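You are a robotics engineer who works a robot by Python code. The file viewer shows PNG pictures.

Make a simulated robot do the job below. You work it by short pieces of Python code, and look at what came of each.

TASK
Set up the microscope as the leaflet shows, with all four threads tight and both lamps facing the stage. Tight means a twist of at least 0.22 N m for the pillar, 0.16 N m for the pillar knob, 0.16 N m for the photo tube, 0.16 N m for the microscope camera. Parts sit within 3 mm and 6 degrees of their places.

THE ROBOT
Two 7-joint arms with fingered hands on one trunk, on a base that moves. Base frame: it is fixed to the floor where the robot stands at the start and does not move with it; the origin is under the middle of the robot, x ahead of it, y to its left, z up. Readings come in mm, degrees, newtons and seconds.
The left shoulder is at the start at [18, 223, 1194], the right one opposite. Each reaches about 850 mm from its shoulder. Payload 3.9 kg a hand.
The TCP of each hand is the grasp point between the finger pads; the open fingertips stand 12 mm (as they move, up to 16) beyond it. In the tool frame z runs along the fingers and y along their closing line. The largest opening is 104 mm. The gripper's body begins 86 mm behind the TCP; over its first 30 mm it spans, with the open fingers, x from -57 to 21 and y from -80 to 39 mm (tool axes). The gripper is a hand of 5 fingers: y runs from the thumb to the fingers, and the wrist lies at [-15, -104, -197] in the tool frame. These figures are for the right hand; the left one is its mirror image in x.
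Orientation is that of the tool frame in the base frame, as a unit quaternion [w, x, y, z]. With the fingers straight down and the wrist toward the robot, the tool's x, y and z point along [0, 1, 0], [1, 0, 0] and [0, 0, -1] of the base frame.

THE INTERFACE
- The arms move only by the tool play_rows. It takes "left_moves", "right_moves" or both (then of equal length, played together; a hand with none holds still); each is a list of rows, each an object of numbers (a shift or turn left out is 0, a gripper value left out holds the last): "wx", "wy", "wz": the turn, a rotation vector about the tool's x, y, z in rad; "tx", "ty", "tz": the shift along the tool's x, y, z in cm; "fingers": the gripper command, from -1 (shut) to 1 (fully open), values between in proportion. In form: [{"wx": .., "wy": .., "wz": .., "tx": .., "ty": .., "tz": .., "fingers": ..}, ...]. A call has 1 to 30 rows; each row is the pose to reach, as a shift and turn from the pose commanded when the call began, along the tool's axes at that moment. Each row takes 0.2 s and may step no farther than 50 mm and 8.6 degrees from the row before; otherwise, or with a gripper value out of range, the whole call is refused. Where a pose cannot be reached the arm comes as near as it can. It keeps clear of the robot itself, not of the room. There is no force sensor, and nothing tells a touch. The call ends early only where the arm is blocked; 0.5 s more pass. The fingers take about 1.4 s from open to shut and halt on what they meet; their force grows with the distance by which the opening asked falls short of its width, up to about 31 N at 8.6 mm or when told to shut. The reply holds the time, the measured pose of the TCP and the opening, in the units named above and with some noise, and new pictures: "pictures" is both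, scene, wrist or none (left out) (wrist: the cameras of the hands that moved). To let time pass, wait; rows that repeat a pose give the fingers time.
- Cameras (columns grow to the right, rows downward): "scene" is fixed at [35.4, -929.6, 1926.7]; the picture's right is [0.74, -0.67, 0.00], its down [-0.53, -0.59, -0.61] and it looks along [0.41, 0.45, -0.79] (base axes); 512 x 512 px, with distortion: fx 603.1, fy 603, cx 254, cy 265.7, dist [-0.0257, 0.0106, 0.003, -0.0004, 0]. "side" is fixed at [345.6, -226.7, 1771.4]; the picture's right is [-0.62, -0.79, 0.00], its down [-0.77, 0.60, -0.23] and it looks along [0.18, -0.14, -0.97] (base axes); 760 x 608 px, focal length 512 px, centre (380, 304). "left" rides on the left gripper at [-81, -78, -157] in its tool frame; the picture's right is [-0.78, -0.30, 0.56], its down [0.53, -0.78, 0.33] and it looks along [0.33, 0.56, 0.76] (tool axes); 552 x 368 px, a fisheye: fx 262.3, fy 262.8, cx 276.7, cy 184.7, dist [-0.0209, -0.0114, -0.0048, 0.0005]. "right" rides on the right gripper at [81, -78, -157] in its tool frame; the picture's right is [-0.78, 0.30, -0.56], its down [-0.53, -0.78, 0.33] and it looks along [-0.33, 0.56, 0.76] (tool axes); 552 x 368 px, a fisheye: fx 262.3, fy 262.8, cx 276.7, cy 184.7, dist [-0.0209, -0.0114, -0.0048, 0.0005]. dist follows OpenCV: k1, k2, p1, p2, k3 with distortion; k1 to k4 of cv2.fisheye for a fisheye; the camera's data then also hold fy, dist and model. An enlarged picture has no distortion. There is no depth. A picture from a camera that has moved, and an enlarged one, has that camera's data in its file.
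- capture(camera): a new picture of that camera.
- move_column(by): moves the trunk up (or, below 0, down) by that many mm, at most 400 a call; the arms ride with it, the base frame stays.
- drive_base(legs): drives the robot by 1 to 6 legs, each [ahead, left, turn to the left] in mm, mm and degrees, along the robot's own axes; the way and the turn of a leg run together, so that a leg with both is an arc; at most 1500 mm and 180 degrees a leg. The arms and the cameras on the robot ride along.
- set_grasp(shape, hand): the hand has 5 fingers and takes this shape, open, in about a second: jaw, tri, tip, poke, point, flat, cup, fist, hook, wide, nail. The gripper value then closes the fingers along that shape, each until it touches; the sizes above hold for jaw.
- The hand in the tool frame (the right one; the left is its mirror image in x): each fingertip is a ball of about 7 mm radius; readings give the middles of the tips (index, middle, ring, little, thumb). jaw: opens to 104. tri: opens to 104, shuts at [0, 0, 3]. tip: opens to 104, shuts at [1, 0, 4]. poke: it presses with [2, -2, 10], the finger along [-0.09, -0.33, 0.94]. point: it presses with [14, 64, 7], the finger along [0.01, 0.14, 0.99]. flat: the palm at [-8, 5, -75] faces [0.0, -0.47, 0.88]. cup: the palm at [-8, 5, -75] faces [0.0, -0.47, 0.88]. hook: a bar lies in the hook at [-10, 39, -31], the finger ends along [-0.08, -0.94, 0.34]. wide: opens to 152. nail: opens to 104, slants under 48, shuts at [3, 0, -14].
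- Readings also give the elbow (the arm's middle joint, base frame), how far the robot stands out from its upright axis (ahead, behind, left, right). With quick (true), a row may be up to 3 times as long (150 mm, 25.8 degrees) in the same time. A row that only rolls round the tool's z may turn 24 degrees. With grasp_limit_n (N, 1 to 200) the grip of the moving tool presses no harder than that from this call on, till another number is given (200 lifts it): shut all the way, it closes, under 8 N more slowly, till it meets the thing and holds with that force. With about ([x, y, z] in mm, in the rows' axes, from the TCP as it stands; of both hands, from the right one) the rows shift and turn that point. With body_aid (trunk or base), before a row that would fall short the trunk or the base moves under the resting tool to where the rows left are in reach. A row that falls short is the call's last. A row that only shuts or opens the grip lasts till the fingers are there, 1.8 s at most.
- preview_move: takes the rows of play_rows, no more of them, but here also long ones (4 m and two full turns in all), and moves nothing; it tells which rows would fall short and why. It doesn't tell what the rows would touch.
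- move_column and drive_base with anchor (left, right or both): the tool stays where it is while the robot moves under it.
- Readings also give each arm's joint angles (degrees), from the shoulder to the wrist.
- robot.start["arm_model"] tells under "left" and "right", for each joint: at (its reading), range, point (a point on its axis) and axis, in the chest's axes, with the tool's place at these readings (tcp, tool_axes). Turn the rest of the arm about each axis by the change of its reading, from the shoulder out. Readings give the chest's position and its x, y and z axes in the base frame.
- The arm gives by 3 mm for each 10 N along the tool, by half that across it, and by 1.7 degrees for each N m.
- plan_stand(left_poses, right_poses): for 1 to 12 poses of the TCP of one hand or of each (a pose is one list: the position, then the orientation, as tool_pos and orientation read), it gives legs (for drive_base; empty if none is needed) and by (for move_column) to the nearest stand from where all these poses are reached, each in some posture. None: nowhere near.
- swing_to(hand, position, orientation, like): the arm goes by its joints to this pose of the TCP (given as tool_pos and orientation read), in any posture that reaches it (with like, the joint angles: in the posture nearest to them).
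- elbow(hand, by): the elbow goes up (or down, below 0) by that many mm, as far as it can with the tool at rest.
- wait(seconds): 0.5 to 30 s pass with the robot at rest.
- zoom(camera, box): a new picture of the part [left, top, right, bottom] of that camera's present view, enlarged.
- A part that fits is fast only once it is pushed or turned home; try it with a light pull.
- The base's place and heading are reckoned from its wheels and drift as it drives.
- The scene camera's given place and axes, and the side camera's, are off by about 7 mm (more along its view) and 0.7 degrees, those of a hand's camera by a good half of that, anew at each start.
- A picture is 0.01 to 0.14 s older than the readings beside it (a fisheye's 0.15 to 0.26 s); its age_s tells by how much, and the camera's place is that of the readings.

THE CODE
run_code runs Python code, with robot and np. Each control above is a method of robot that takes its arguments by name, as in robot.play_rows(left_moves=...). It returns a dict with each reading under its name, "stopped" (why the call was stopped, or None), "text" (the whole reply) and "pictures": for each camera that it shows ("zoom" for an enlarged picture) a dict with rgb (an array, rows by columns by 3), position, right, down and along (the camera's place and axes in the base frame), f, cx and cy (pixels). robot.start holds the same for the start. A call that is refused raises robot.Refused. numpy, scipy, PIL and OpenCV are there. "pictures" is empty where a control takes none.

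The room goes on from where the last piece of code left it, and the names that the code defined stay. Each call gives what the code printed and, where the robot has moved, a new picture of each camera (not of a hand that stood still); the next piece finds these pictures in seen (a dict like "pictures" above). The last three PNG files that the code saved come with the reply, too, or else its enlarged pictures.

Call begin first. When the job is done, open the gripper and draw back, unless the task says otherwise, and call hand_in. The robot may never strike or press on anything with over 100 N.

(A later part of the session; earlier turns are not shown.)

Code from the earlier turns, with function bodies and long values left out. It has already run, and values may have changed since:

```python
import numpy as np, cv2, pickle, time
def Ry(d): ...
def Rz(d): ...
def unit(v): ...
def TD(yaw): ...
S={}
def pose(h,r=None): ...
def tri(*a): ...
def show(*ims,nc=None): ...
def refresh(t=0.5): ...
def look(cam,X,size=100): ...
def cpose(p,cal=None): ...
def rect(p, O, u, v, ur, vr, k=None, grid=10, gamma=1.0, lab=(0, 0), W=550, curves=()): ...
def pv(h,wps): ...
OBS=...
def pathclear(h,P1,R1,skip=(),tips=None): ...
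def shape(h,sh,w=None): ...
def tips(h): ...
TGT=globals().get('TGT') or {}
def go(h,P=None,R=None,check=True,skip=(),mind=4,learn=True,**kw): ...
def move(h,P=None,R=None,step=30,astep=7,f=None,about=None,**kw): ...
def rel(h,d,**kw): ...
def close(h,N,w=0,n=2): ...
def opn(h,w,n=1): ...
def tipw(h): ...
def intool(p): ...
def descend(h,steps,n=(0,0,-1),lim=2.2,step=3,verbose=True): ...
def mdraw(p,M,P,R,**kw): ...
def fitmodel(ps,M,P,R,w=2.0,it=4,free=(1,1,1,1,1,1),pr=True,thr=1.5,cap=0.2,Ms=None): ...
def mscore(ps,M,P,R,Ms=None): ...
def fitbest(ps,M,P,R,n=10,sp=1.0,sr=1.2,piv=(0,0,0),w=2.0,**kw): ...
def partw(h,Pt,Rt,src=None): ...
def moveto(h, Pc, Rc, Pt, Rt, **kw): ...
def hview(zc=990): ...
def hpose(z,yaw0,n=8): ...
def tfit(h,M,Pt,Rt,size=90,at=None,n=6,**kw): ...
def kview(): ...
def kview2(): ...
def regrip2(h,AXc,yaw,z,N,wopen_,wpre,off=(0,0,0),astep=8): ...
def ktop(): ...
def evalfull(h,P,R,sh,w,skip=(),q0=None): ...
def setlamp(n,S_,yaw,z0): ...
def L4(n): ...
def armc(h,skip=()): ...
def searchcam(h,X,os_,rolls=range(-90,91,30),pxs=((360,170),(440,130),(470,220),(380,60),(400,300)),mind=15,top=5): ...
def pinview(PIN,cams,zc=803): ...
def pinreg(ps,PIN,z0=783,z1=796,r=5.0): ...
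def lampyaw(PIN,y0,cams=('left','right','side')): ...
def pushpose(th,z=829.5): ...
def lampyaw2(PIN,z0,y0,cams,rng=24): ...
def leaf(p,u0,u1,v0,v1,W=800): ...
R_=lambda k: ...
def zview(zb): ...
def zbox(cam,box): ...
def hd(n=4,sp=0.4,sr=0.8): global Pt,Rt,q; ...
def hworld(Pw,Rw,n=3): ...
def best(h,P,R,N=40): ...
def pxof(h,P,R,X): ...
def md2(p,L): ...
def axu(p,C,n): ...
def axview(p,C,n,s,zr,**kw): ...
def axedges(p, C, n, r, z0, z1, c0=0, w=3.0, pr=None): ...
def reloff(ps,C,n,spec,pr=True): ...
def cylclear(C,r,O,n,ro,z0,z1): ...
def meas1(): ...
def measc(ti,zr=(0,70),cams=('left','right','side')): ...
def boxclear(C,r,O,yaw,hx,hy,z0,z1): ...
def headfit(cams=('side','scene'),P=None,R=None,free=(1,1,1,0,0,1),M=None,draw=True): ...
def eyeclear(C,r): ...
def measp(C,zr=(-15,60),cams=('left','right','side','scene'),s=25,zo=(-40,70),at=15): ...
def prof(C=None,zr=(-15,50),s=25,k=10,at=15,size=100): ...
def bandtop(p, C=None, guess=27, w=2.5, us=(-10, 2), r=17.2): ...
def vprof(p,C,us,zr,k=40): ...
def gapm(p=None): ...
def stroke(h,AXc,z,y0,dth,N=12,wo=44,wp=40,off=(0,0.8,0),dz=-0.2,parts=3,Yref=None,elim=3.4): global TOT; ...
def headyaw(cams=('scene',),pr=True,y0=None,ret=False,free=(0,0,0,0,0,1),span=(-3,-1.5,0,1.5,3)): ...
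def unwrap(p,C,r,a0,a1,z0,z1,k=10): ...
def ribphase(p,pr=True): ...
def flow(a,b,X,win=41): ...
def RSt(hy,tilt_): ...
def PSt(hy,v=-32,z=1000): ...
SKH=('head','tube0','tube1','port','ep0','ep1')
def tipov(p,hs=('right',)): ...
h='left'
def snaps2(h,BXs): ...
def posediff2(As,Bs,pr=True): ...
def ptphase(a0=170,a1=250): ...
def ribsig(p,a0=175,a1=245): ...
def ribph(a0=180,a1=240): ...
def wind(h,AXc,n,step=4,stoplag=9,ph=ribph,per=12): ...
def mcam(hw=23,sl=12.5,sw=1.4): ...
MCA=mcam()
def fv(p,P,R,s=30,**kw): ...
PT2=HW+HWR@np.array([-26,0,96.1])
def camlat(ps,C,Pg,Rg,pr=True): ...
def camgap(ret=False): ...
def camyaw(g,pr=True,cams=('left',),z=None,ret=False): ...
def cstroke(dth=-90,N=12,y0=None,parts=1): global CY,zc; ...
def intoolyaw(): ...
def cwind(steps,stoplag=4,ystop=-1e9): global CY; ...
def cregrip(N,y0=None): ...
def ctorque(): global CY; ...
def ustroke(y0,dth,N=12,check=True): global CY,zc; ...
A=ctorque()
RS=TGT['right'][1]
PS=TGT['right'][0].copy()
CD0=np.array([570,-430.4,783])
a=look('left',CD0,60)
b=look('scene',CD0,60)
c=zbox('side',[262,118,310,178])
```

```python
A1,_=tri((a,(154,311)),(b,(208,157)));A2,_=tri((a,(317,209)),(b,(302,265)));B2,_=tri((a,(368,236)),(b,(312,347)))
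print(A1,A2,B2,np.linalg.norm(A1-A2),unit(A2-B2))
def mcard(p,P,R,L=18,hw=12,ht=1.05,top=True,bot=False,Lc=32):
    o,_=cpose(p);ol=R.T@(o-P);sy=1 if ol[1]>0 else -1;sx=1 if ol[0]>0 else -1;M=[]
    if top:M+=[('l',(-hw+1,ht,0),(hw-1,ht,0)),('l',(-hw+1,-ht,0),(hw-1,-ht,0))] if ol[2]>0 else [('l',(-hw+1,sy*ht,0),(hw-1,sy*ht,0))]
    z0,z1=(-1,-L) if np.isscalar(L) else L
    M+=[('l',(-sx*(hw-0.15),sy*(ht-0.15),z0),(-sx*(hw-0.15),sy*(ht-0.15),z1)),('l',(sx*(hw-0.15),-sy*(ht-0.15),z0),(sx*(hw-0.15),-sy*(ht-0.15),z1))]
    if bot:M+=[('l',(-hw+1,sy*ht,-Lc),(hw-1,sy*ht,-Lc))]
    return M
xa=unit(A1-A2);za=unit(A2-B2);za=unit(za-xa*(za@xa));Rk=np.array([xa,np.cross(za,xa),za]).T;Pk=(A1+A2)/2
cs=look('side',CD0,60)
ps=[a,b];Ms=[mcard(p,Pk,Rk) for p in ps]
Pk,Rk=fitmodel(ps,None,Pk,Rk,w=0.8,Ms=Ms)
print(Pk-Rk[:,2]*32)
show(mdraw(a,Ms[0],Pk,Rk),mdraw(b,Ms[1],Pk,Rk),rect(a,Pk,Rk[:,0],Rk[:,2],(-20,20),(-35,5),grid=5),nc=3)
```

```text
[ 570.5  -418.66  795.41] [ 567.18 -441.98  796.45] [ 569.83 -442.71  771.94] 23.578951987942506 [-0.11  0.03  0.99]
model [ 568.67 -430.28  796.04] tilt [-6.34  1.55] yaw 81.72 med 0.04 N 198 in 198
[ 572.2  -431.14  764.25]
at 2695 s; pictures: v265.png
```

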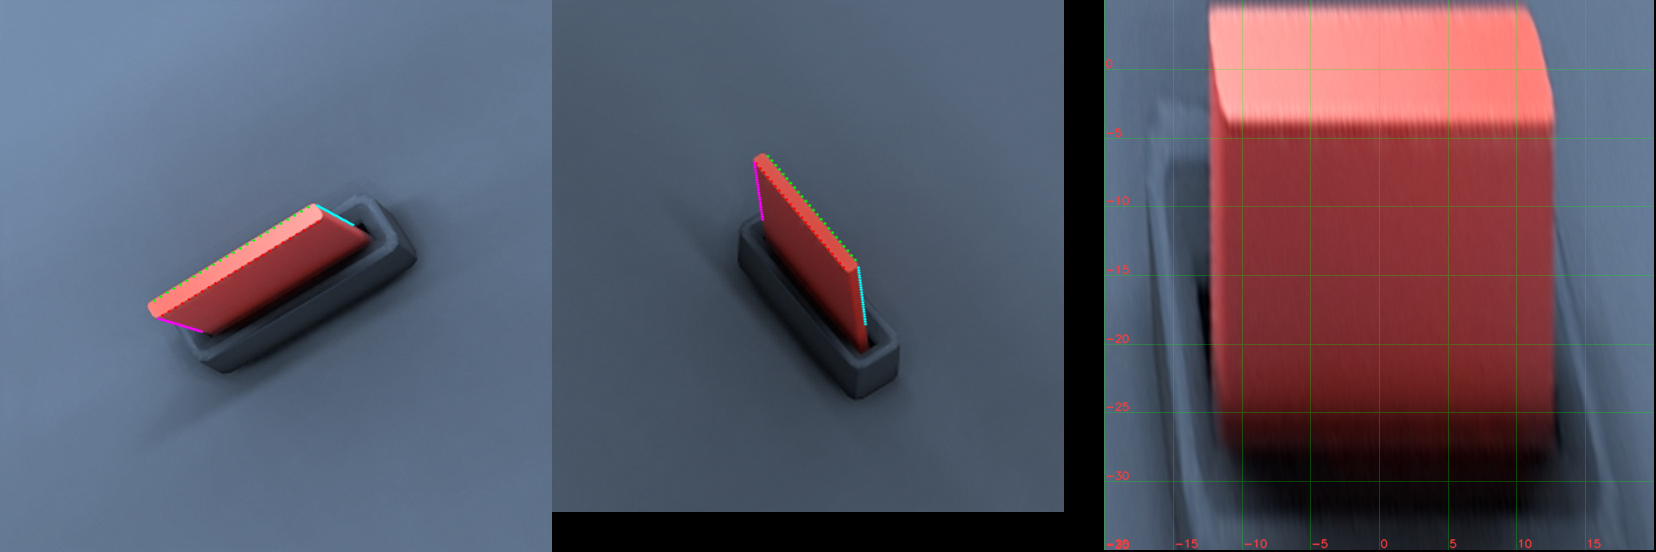

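```python
y,ims=headyaw(('scene','side'),free=(1,1,0,0,0,1),ret=True)
S['camz']=1107.5
pss=[look(c,(PT2[0],PT2[1],1103),80) for c in ('side','scene')]
PK,RK=fitbest(pss,MCA,np.array([PT2[0],PT2[1],1107.5]),Rz(87.3),n=5,sp=0.6,sr=1,free=(1,1,1,0,0,1))
for a_ in (0,-10,-15,-20,-25,-30):
    R=TD(-2.5)@Ry(a_);P=PK+[0,0,20]
    print(a_,evalfull('left',P,R,'tri',6,skip=('cam2',),q0=S['r']['left_joint angles'])[1:3],pv('left',[(P+[0,0,60],R),(P,R)]) is None,evalfull('left',Pk,TD(-8)@Ry(a_),'tri',20,skip=('card',)))
C=searchcam('right',PK+[0,0,5],[(515,-900,1150),(515,-930,1170),(516,-880,1180),(515,-900,1200),(515,-860,1150)],mind=25,top=7)
show(*[mdraw(p,MCA,PK,RK) for p in pss])
```

```text
head yaw 176.18 [ 501.6 -670.1  970.4] [-0.12 -0.15] [2238, 2236, 2126, 1681, 1625]
scores [736, 736, 736, 735, 735]
model [ 527.93 -672.49 1106.94] tilt [0. 0.] yaw 87.34 med 0.05 N 221 in 214
0 (None,) False ([(20.2, 'table'), (82.3, 'head')], 41, [53, 18, -90, 92, 17, -71, 79], (162.2, 'head'))
-10 (5, [105, -18, -91, 76, 67, -82, 98]) True ([(18.8, 'table'), (110.8, 'head')], 45, [50, 22, -86, 94, 18, -61, 80], (175.4, 'table'))
-15 (8, [104, -15, -90, 80, 65, -79, 102]) True ([(18.1, 'table'), (114.5, 'base')], 48, [55, 25, -92, 94, 20, -53, 88], (170.4, 'table'))
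-20 (11, [102, -12, -90, 84, 62, -76, 106]) True ([(17.4, 'table'), (114.5, 'base')], 50, [53, 27, -90, 94, 20, -48, 88], (164.0, 'table'))
-25 (13, [101, -10, -90, 88, 59, -73, 110]) True ([(16.9, 'table'), (114.5, 'base')], 50, [44, 28, -79, 94, 21, -44, 79], (156.2, 'table'))
-30 (16, [98, -7, -89, 91, 55, -70, 114]) True ([(16.3, 'table'), (114.7, 'base')], 51, [41, 29, -76, 93, 23, -38, 78], (147.1, 'table'))
{'head': 10, 'ik': 7, 'cam2': 3, 'tube0': 1, 'pknob': 2}
0 cam (515, -900, 1200) TCP [ 607. -767. 1094.] z [ 0.04  0.97 -0.22] [ 15.  59.  -4.  82. 135. -57.   2.] clear 54.3 (400, 300) 90
1 cam (515, -930, 1170) TCP [ 607. -782. 1087.] z [ 0.04  1.   -0.08] [ 16.  53.  -2.  75. 139. -63.  -2.] clear 68.9 (400, 300) 90
2 cam (515, -900, 1150) TCP [ 618. -777. 1042.] z [ 0.02  0.92 -0.39] [ 23.  52.  -6.  70. 130. -67. -21.] clear 57.3 (470, 220) 60
3 cam (516, -880, 1180) TCP [ 620. -774. 1056.] z [ 0.02  0.85 -0.53] [ 25.  56. -10.  75. 126. -64. -19.] clear 60.2 (470, 220) 60
4 cam (515, -860, 1150) TCP [ 650. -733. 1097.] z [ 0.15  0.9  -0.41] [ 31.  41.  -1.  68. 129. -71. -44.] clear 57.2 (470, 220) 30
at 2695 s; pictures: scene, side, v266.png
```

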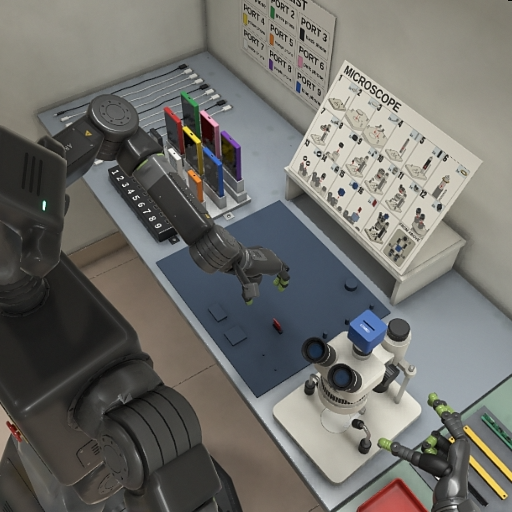

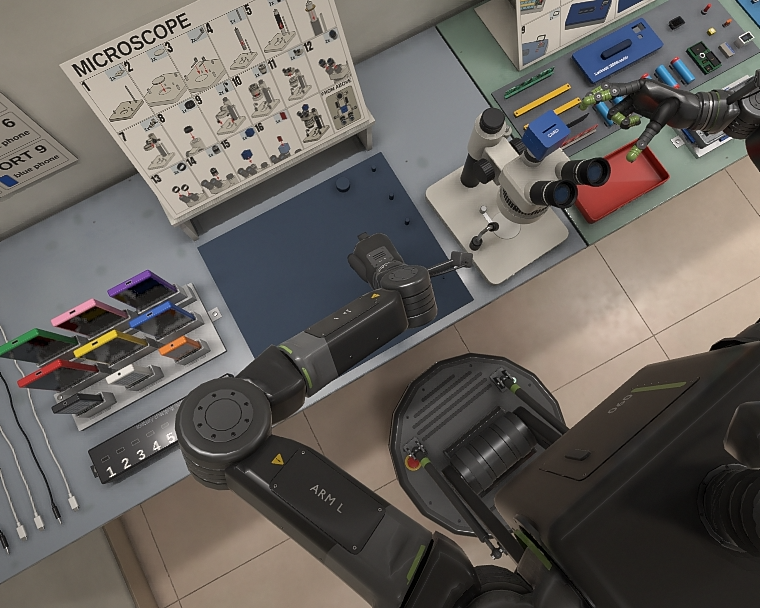

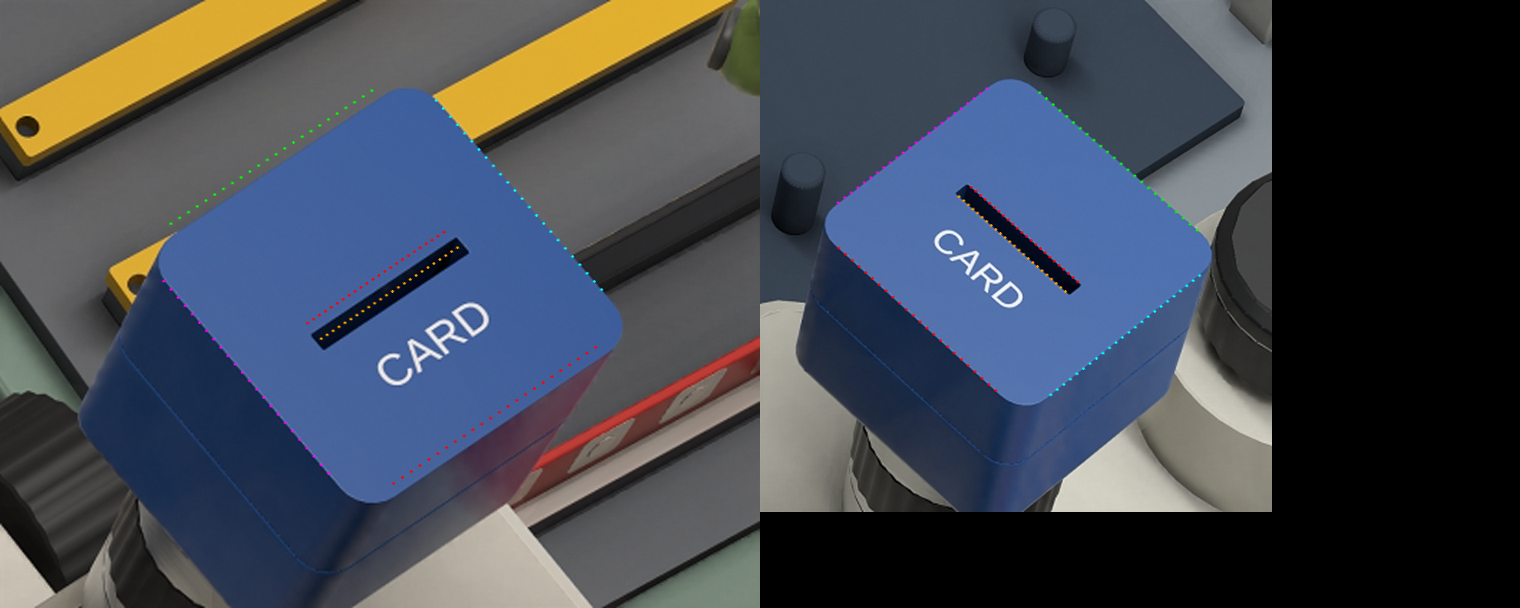

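```python
OBSR6=C[2]
print(pathclear('right',*OBSR6))
go('right',TGT['right'][0]+[40,-30,30],RS,mind=20)
go('right',*OBSR6,mind=20);armc('right')
shape(h,'tip',30)
# card frame: x along width (+y world), z up
RG0=np.array([Rk[:,0],-Rk[:,1],-Rk[:,2]]).T;print(RG0.round(2),np.linalg.det(RG0))
RGc=RG0@Ry(-22)
PGc=Pk-Rk[:,2]*6-RGc[:,2]*3.5
print(evalfull(h,PGc,RGc,'tip',24,skip=('card',)))
go(h,PGc+Rk[:,2]*40,RGc,step=12,skip=('card',))
refresh(0.6)
P,R=pose(h);p=look('left',Pk-[0,0,8],70);Mk=mcard(p,Pk,Rk)
P2,R2=fitmodel([p],Mk,Pk,Rk,w=1.5,free=(1,1,0,0,0,0))
pr_=look('right',PK+[0,0,5],70)
show(mdraw(p,Mk,P2,R2),pr_['rgb'])
```

```text
[(49.4, 'head'), (64.0, 'tube0'), (66.8, 'ep0')]
right P [ 531.1 -839.7 1048.5] err [-0.42 -1.05 -0.97] rot [ 0.18 -0.11 -0.02] w 102.7 q [ -8  58  17  81 138 -66  -1]
right P [ 618.4 -776.5 1043.8] err [0.42 0.85 1.72] rot [-0.03 -0.11  0.1 ] w 102.7 q [ 22  50  -2  71 126 -68 -19]
arm clear [(165.0, 'ep0'), (172.6, 'tube0')]
left width 29.0 tips [[0.4, 18.9, 3.0], [9.2, -3.8, -48.3], [24.6, -6.9, -56.1], [35.7, -7.6, -61.9], [-0.4, -20.7, 2.7]]
[[ 0.14  0.98  0.11]
 [ 0.99 -0.14 -0.03]
 [-0.01  0.11 -0.99]] 1.0000000000000002
([(16.5, 'table'), (123.4, 'base')], 48, [35, 27, -71, 96, 9, -45, 76], (144.4, 'table'))
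left P [ 565.  -426.3  834.2] err [0.26 1.68 1.17] rot [ 0.22 -0.01  0.24] w 29.6 q [  68   29 -109  103    8  -46  113]
model [ 568.09 -430.03  796.04] tilt [-6.34  1.55] yaw 81.72 med 0.03 N 93 in 92
at 2703 s; pictures: scene, right, left, side, v267.png
```

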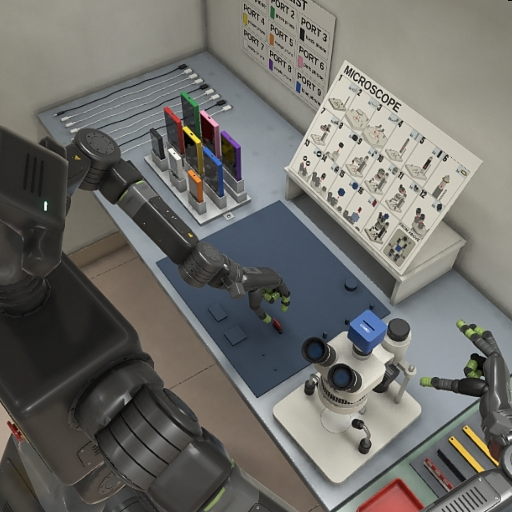

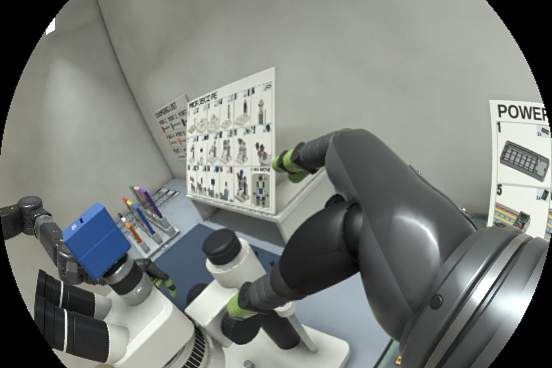

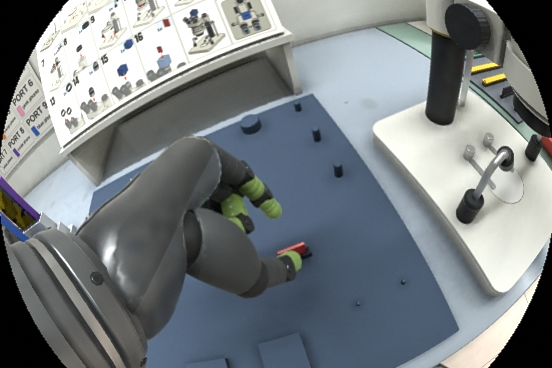

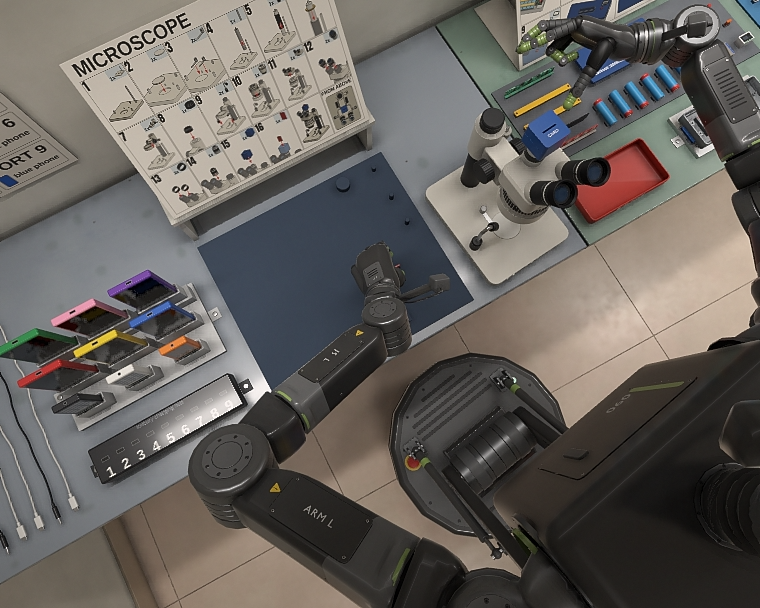

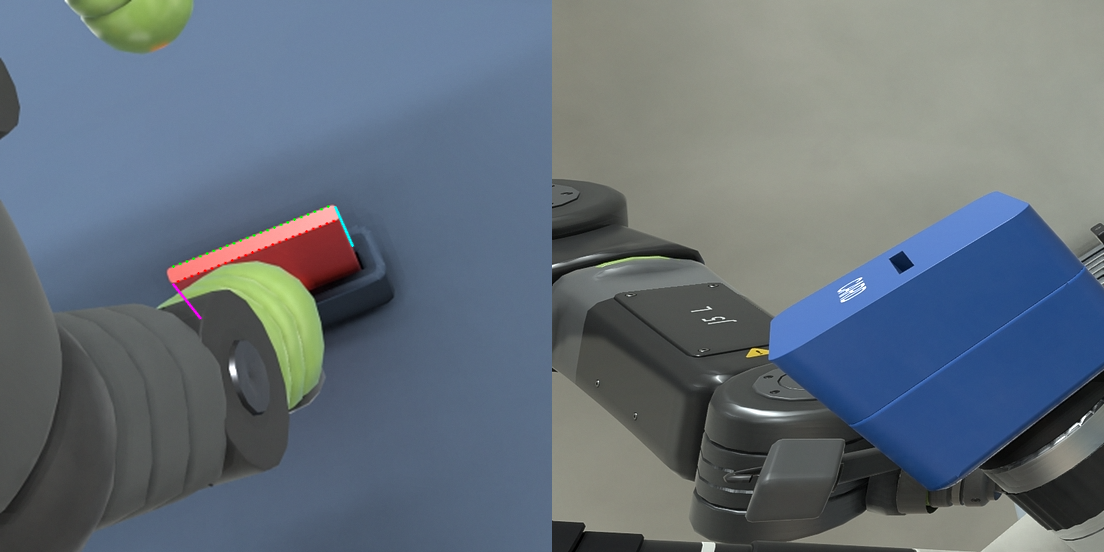

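```python
import inspect
h='left'
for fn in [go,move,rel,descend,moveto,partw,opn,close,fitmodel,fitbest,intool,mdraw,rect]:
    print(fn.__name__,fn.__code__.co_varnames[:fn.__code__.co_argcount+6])
p=look('left',Pk,110);p2=look('side',Pk,160);p3=look('scene',Pk,160)
show(tipov(p,('left',)),p2['rgb'],p3['rgb'],nc=2)
print(pose('left'),tips('left'))
```

```text
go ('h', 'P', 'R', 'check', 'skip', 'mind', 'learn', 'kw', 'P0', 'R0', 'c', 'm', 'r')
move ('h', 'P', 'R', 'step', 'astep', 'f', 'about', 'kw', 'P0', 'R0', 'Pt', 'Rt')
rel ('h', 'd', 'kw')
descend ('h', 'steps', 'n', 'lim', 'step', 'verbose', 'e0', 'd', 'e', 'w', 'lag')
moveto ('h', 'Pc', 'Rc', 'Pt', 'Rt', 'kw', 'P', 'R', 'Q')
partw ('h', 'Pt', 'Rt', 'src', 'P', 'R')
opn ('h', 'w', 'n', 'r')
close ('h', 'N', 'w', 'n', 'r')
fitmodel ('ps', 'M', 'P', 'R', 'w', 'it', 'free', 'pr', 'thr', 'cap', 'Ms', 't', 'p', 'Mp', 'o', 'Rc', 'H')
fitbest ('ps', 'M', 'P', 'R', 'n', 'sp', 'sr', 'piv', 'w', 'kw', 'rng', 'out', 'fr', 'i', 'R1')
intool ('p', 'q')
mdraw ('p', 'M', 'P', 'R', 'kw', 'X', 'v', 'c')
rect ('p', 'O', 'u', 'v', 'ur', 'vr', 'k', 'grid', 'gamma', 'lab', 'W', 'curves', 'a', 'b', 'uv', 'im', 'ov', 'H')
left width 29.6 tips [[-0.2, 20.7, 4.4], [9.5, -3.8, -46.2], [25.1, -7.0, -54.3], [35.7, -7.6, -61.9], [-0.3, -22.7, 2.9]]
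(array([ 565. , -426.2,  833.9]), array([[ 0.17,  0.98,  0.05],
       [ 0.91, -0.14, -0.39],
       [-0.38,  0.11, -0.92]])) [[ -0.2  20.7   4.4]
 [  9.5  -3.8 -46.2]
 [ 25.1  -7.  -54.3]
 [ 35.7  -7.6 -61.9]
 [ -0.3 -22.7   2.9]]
at 2703 s; pictures: v268.png
```

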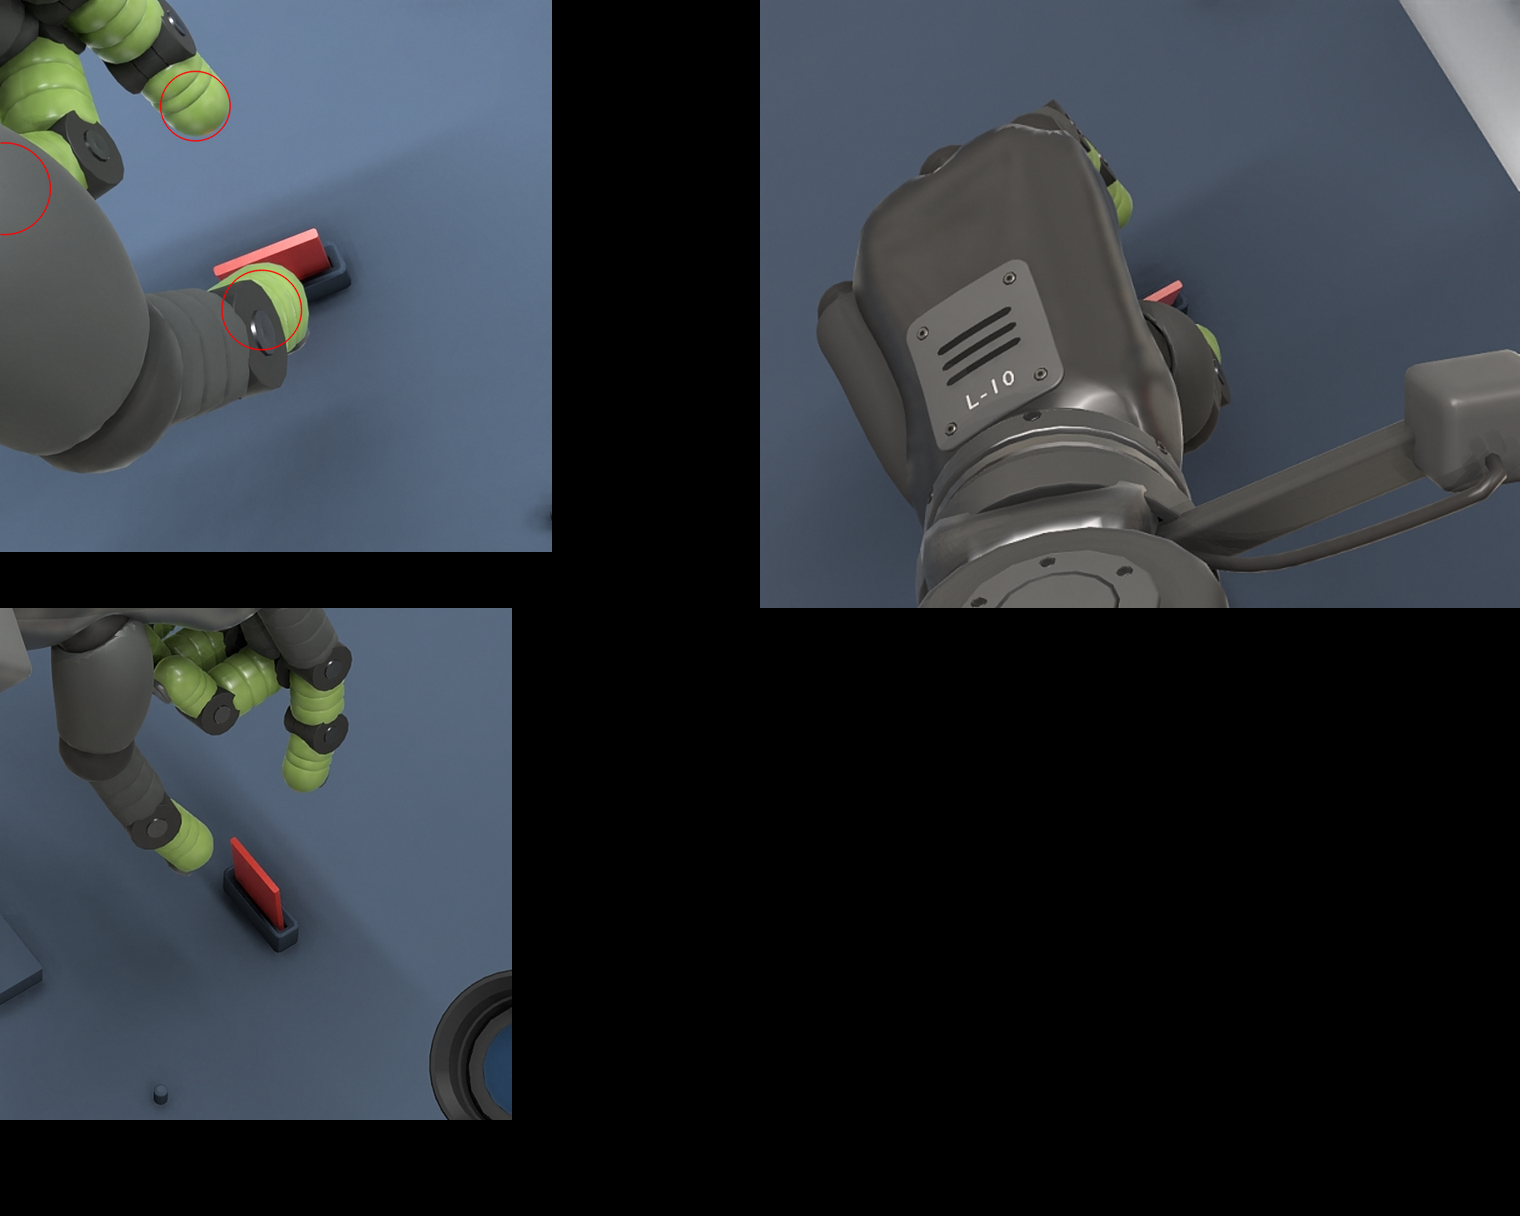

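```python
r=go('left',PGc+Rk[:,2]*12,RGc,skip=('card',),step=8)
refresh(0.6)
p=look('left',Pk,80);p3=look('scene',Pk,100)
show(tipov(p,('left',)),tipov(p3,('left',)),nc=2)
print(pose('left'));T=tipw('left');print((T[[0,4]]-Pk)@Rk)
```

```text
left P [ 568.4 -428.   804.2] err [ 0.57  0.73 -1.02] rot [ 0.22 -0.01  0.24] w 29.6 q [  65   28 -109   98    5  -43  114]
(array([ 568.4, -427.9,  804.5]), array([[ 0.17,  0.98,  0.05],
       [ 0.91, -0.14, -0.39],
       [-0.38,  0.11, -0.92]]))
[[  0.49 -21.06   4.48]
 [  0.79  22.34   5.92]]
at 2704 s; pictures: scene, left, side, v269.png
```

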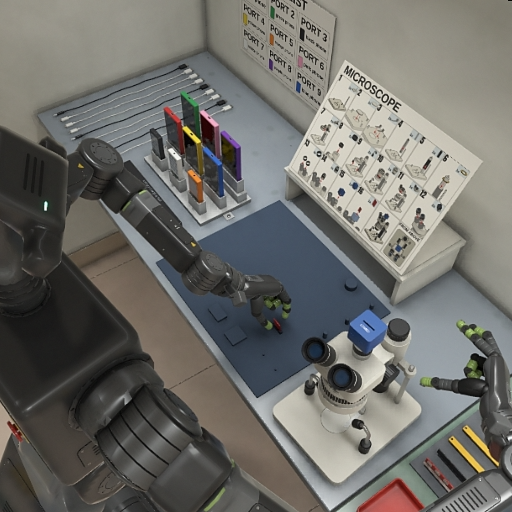

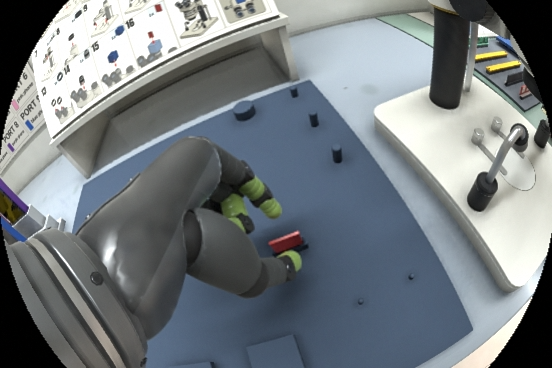

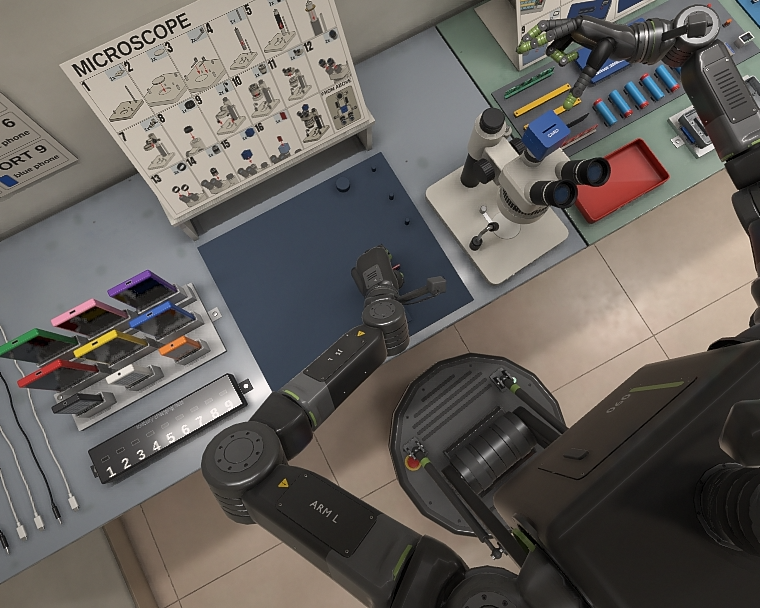

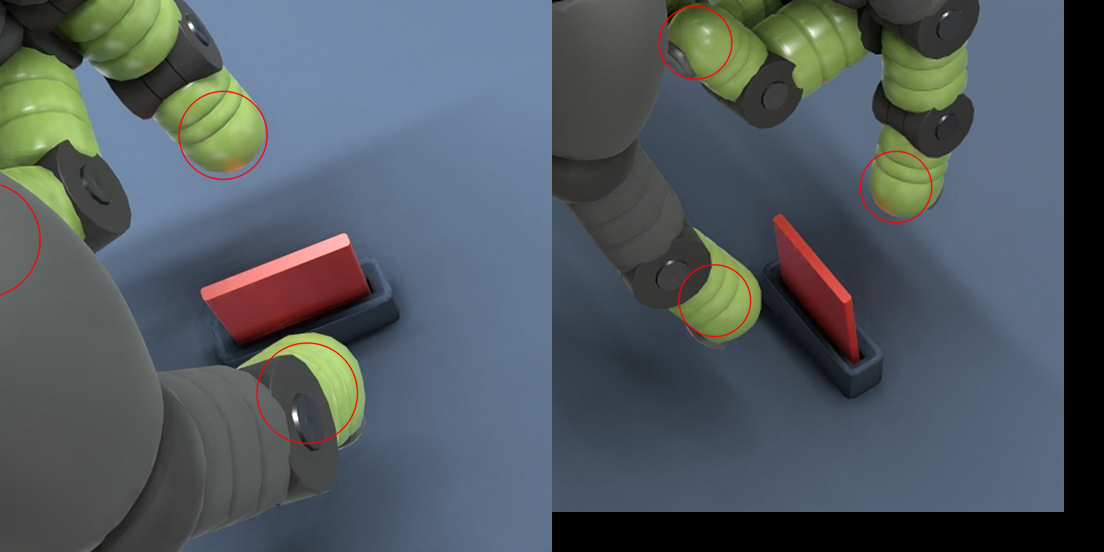

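```python
r=go('left',PGc+np.array([-0.4,0,0]),RGc,skip=('card',),step=6)
opn('left',10)
refresh(0.6)
p=look('left',Pk,70);p3=look('scene',Pk,80)
show(tipov(p,('left',)),tipov(p3,('left',)),nc=2)
print(pose('left'));T=tipw('left');print((T[[0,4]]-Pk)@Rk);print(tips('left'))
```

```text
left P [ 569.4 -429.9  794.6] err [ 0.64 -0.84  1.31] rot [ 0.22 -0.01  0.24] w 29.6 q [  63   27 -109   96    4  -42  115]
left width 8.7 tips [[-2.1, 6.6, 1.7], [9.4, -3.5, -53.0], [24.4, -7.3, -60.9], [35.9, -7.4, -67.1], [-0.8, -7.5, 1.0]]
(array([ 569.3, -429.8,  794.8]), array([[ 0.17,  0.98,  0.05],
       [ 0.91, -0.14, -0.39],
       [-0.38,  0.11, -0.92]]))
[[-1.34 -8.52 -4.29]
 [-0.37 10.08 -3.3 ]]
left width 7.4 tips [[-0.7, 8.1, 3.5], [9.3, -2.8, -54.4], [25.5, -6.5, -61.0], [35.6, -7.3, -67.2], [-0.1, -10.5, 2.2]]
[[ -0.7   8.1   3.5]
 [  9.3  -2.8 -54.4]
 [ 25.5  -6.5 -61. ]
 [ 35.6  -7.3 -67.2]
 [ -0.1 -10.5   2.2]]
at 2707 s; pictures: scene, left, side, v270.png
```

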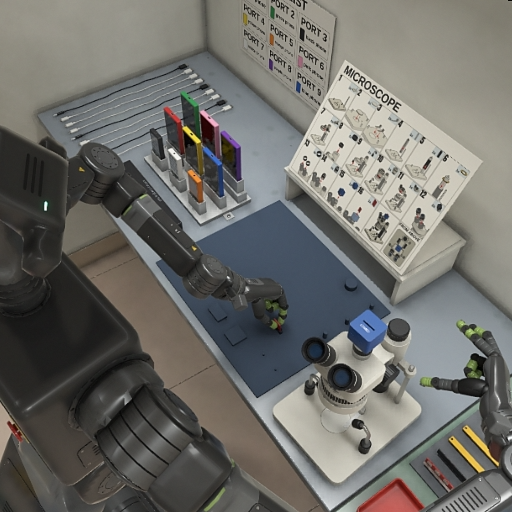

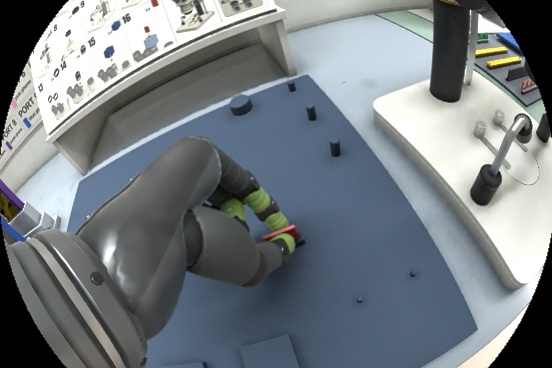

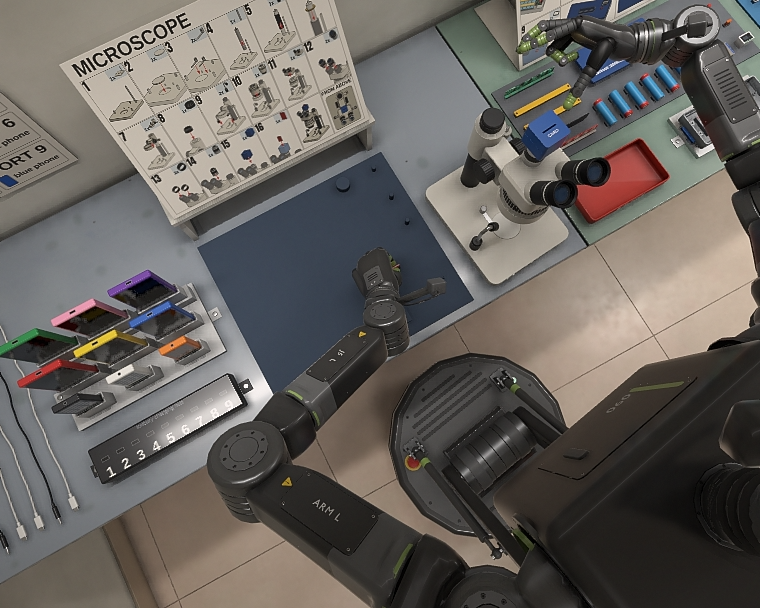

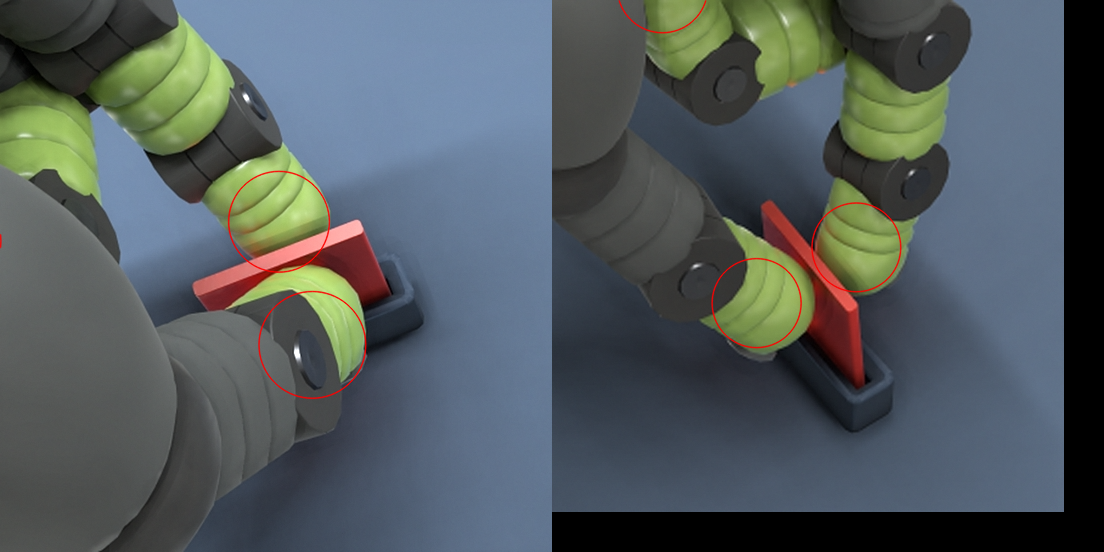

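```python
r=go('left',PGc+np.array([-0.4,0,0])-Rk[:,2]*2,RGc,skip=('card',),step=6)
close('left',12)
refresh(0.6)
p=look('left',Pk,70);p3=look('scene',Pk,80)
show(tipov(p,('left',)),tipov(p3,('left',)),nc=2)
print(pose('left'));T=tipw('left');print((T[[0,4]]-Pk)@Rk);print(tips('left'))
```

```text
left P [ 569.5 -428.5  791.3] err [ 0.52  0.61 -0.01] rot [ 0.01  0.18 -0.14] w 8.2 q [  63   27 -109   96    3  -42  115]
left width 0.1 tips [[-0.8, 6.7, 4.3], [9.4, -2.9, -55.6], [23.9, -5.7, -63.9], [36.3, -6.7, -68.5], [0.0, -5.3, 3.5]]
(array([ 569.8, -428.6,  791.2]), array([[ 0.18,  0.98,  0.05],
       [ 0.91, -0.14, -0.4 ],
       [-0.38,  0.11, -0.92]]))
[[-0.51 -7.02 -8.57]
 [ 0.57  4.98 -8.13]]
left width 0.1 tips [[-0.8, 6.7, 4.3], [8.4, -2.5, -59.2], [24.6, -5.7, -65.2], [36.9, -6.2, -69.7], [0.0, -5.3, 3.5]]
[[ -0.8   6.7   4.3]
 [  8.4  -2.5 -59.2]
 [ 24.6  -5.7 -65.2]
 [ 36.9  -6.2 -69.7]
 [  0.   -5.3   3.5]]
at 2710 s; pictures: scene, left, side, v271.png
```

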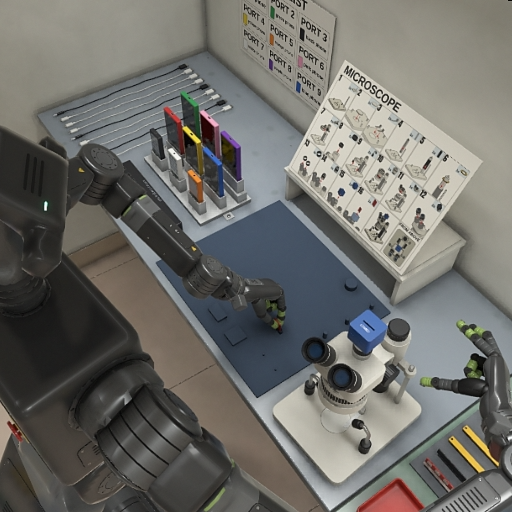

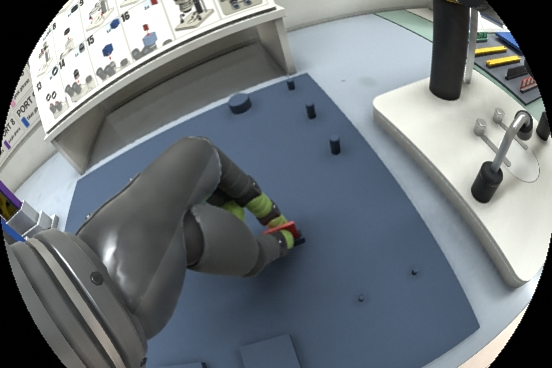

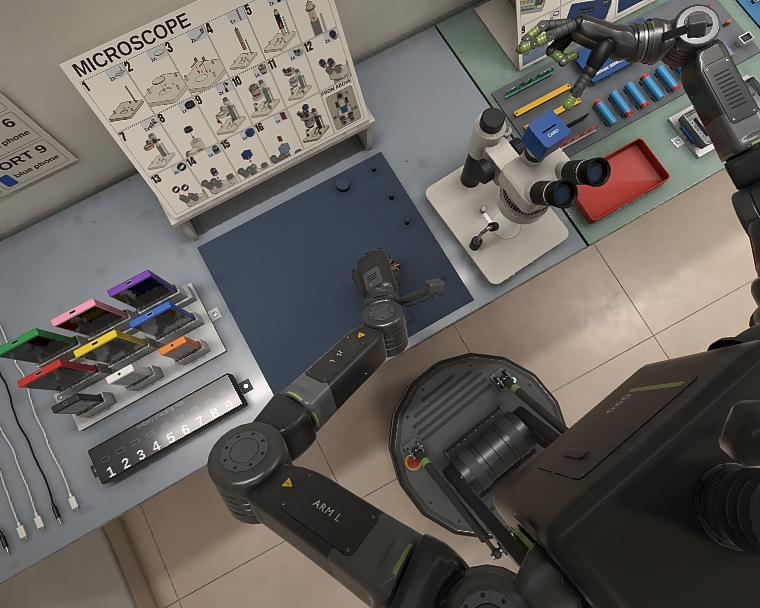

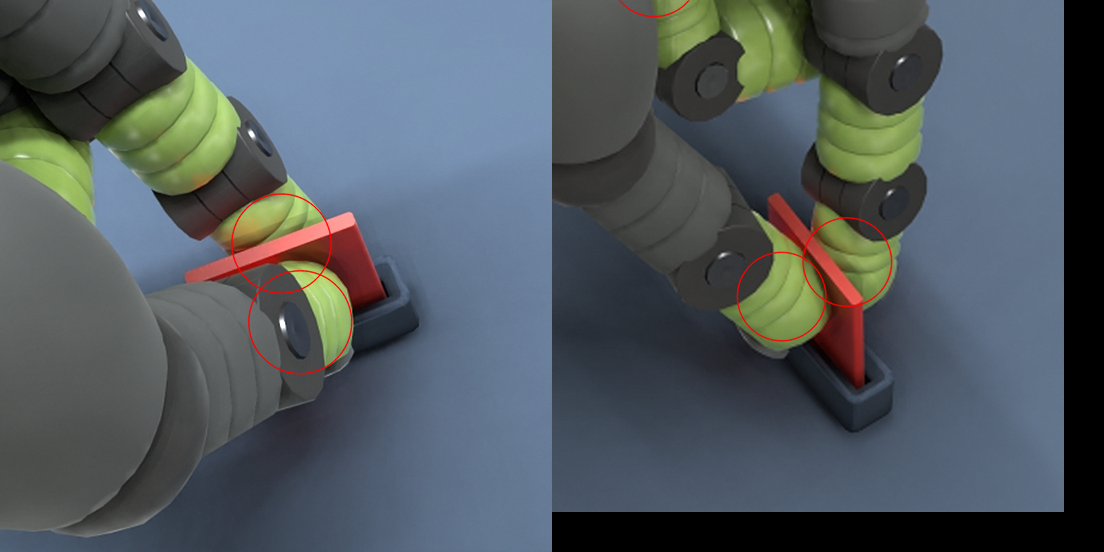

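```python
P0,R0=TGT['left'] if isinstance(TGT['left'],tuple) else (None,None)
print(TGT['left'])
up=Rk[:,2]*0.6+np.array([0,0,0.4]);up/=np.linalg.norm(up)
r=go('left',PGc+np.array([-0.4,0,0])+up*14,RGc,skip=('card',),step=4)
r=go('left',PGc+np.array([-0.4,0,0])+up*14+[0,0,40],RGc,skip=('card',),step=10)
refresh(0.6)
P,R=pose('left')
p=look('left',P,70);p3=look('scene',P+[0,0,-10],80)
show(p['rgb'],p3['rgb'],nc=2)
print(tips('left'))
```

```text
(array([ 568.98, -429.11,  791.31]), array([[ 0.17,  0.98,  0.05],
       [ 0.91, -0.14, -0.4 ],
       [-0.38,  0.11, -0.92]]))
left P [ 568.  -427.7  808.1] err [0.17 1.13 0.84] rot [-0.17  0.02 -0.2 ] w 0.1 q [  65   28 -109   99    5  -43  114]
left P [ 566.9 -429.2  847.6] err [-0.93 -0.37  0.34] rot [-0.17  0.02 -0.2 ] w 0.1 q [  70   30 -109  104   10  -46  113]
left width 0.1 tips [[-0.8, 6.7, 4.3], [8.4, -2.5, -59.2], [24.9, -3.7, -66.6], [36.9, -6.2, -69.7], [0.0, -5.3, 3.5]]
[[ -0.8   6.7   4.3]
 [  8.4  -2.5 -59.2]
 [ 24.9  -3.7 -66.6]
 [ 36.9  -6.2 -69.7]
 [  0.   -5.3   3.5]]
at 2714 s; pictures: scene, left, side, v272.png
```

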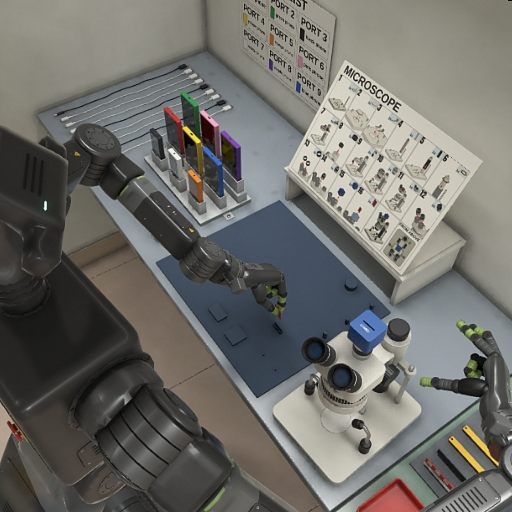

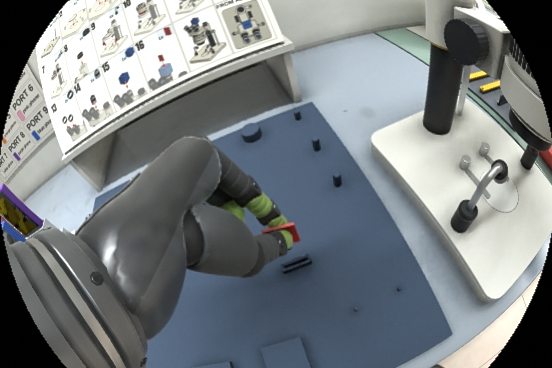

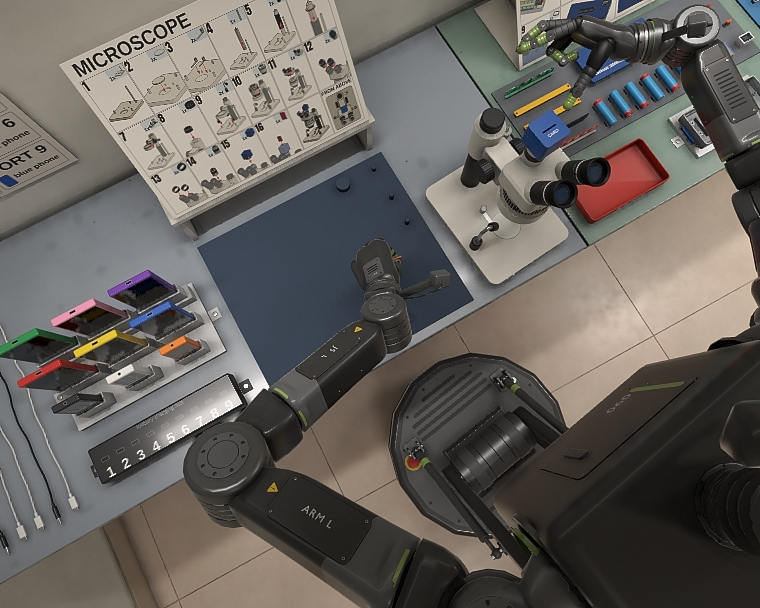

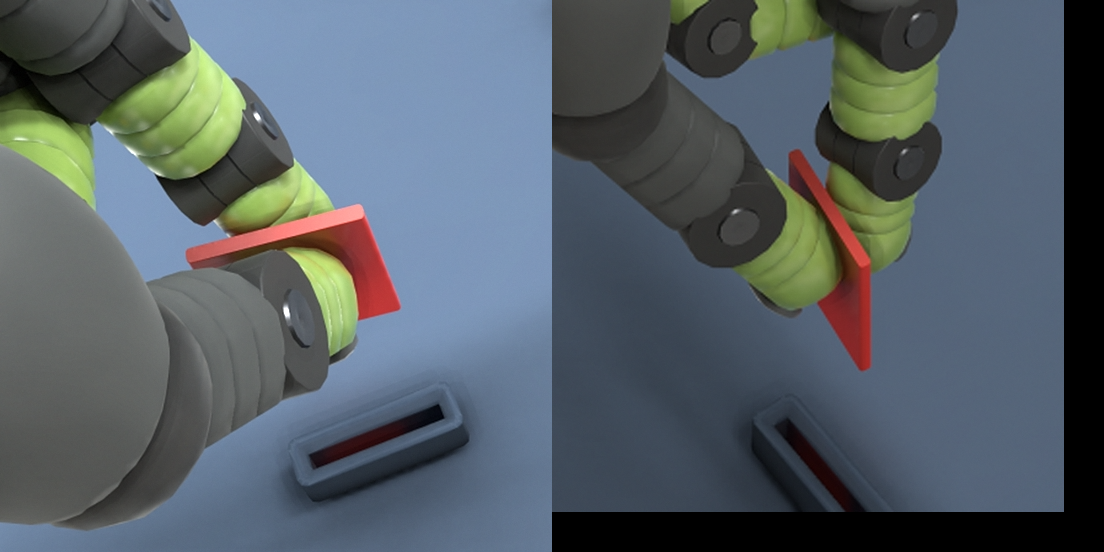

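```python
OBS.pop('card',None)
P,R=pose('left')
Pc0=Pk+(P-np.array([569.8,-428.6,791.2]));Rc0=Rk.copy()
pl=look('left',Pc0+[0,0,-12],50);ps_=look('scene',Pc0+[0,0,-14],55)
show(pl['rgb'],ps_['rgb'],nc=2)
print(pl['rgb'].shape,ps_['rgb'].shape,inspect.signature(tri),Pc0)
```

```text
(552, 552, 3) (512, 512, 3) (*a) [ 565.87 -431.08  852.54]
at 2714 s; pictures: v273.png
```

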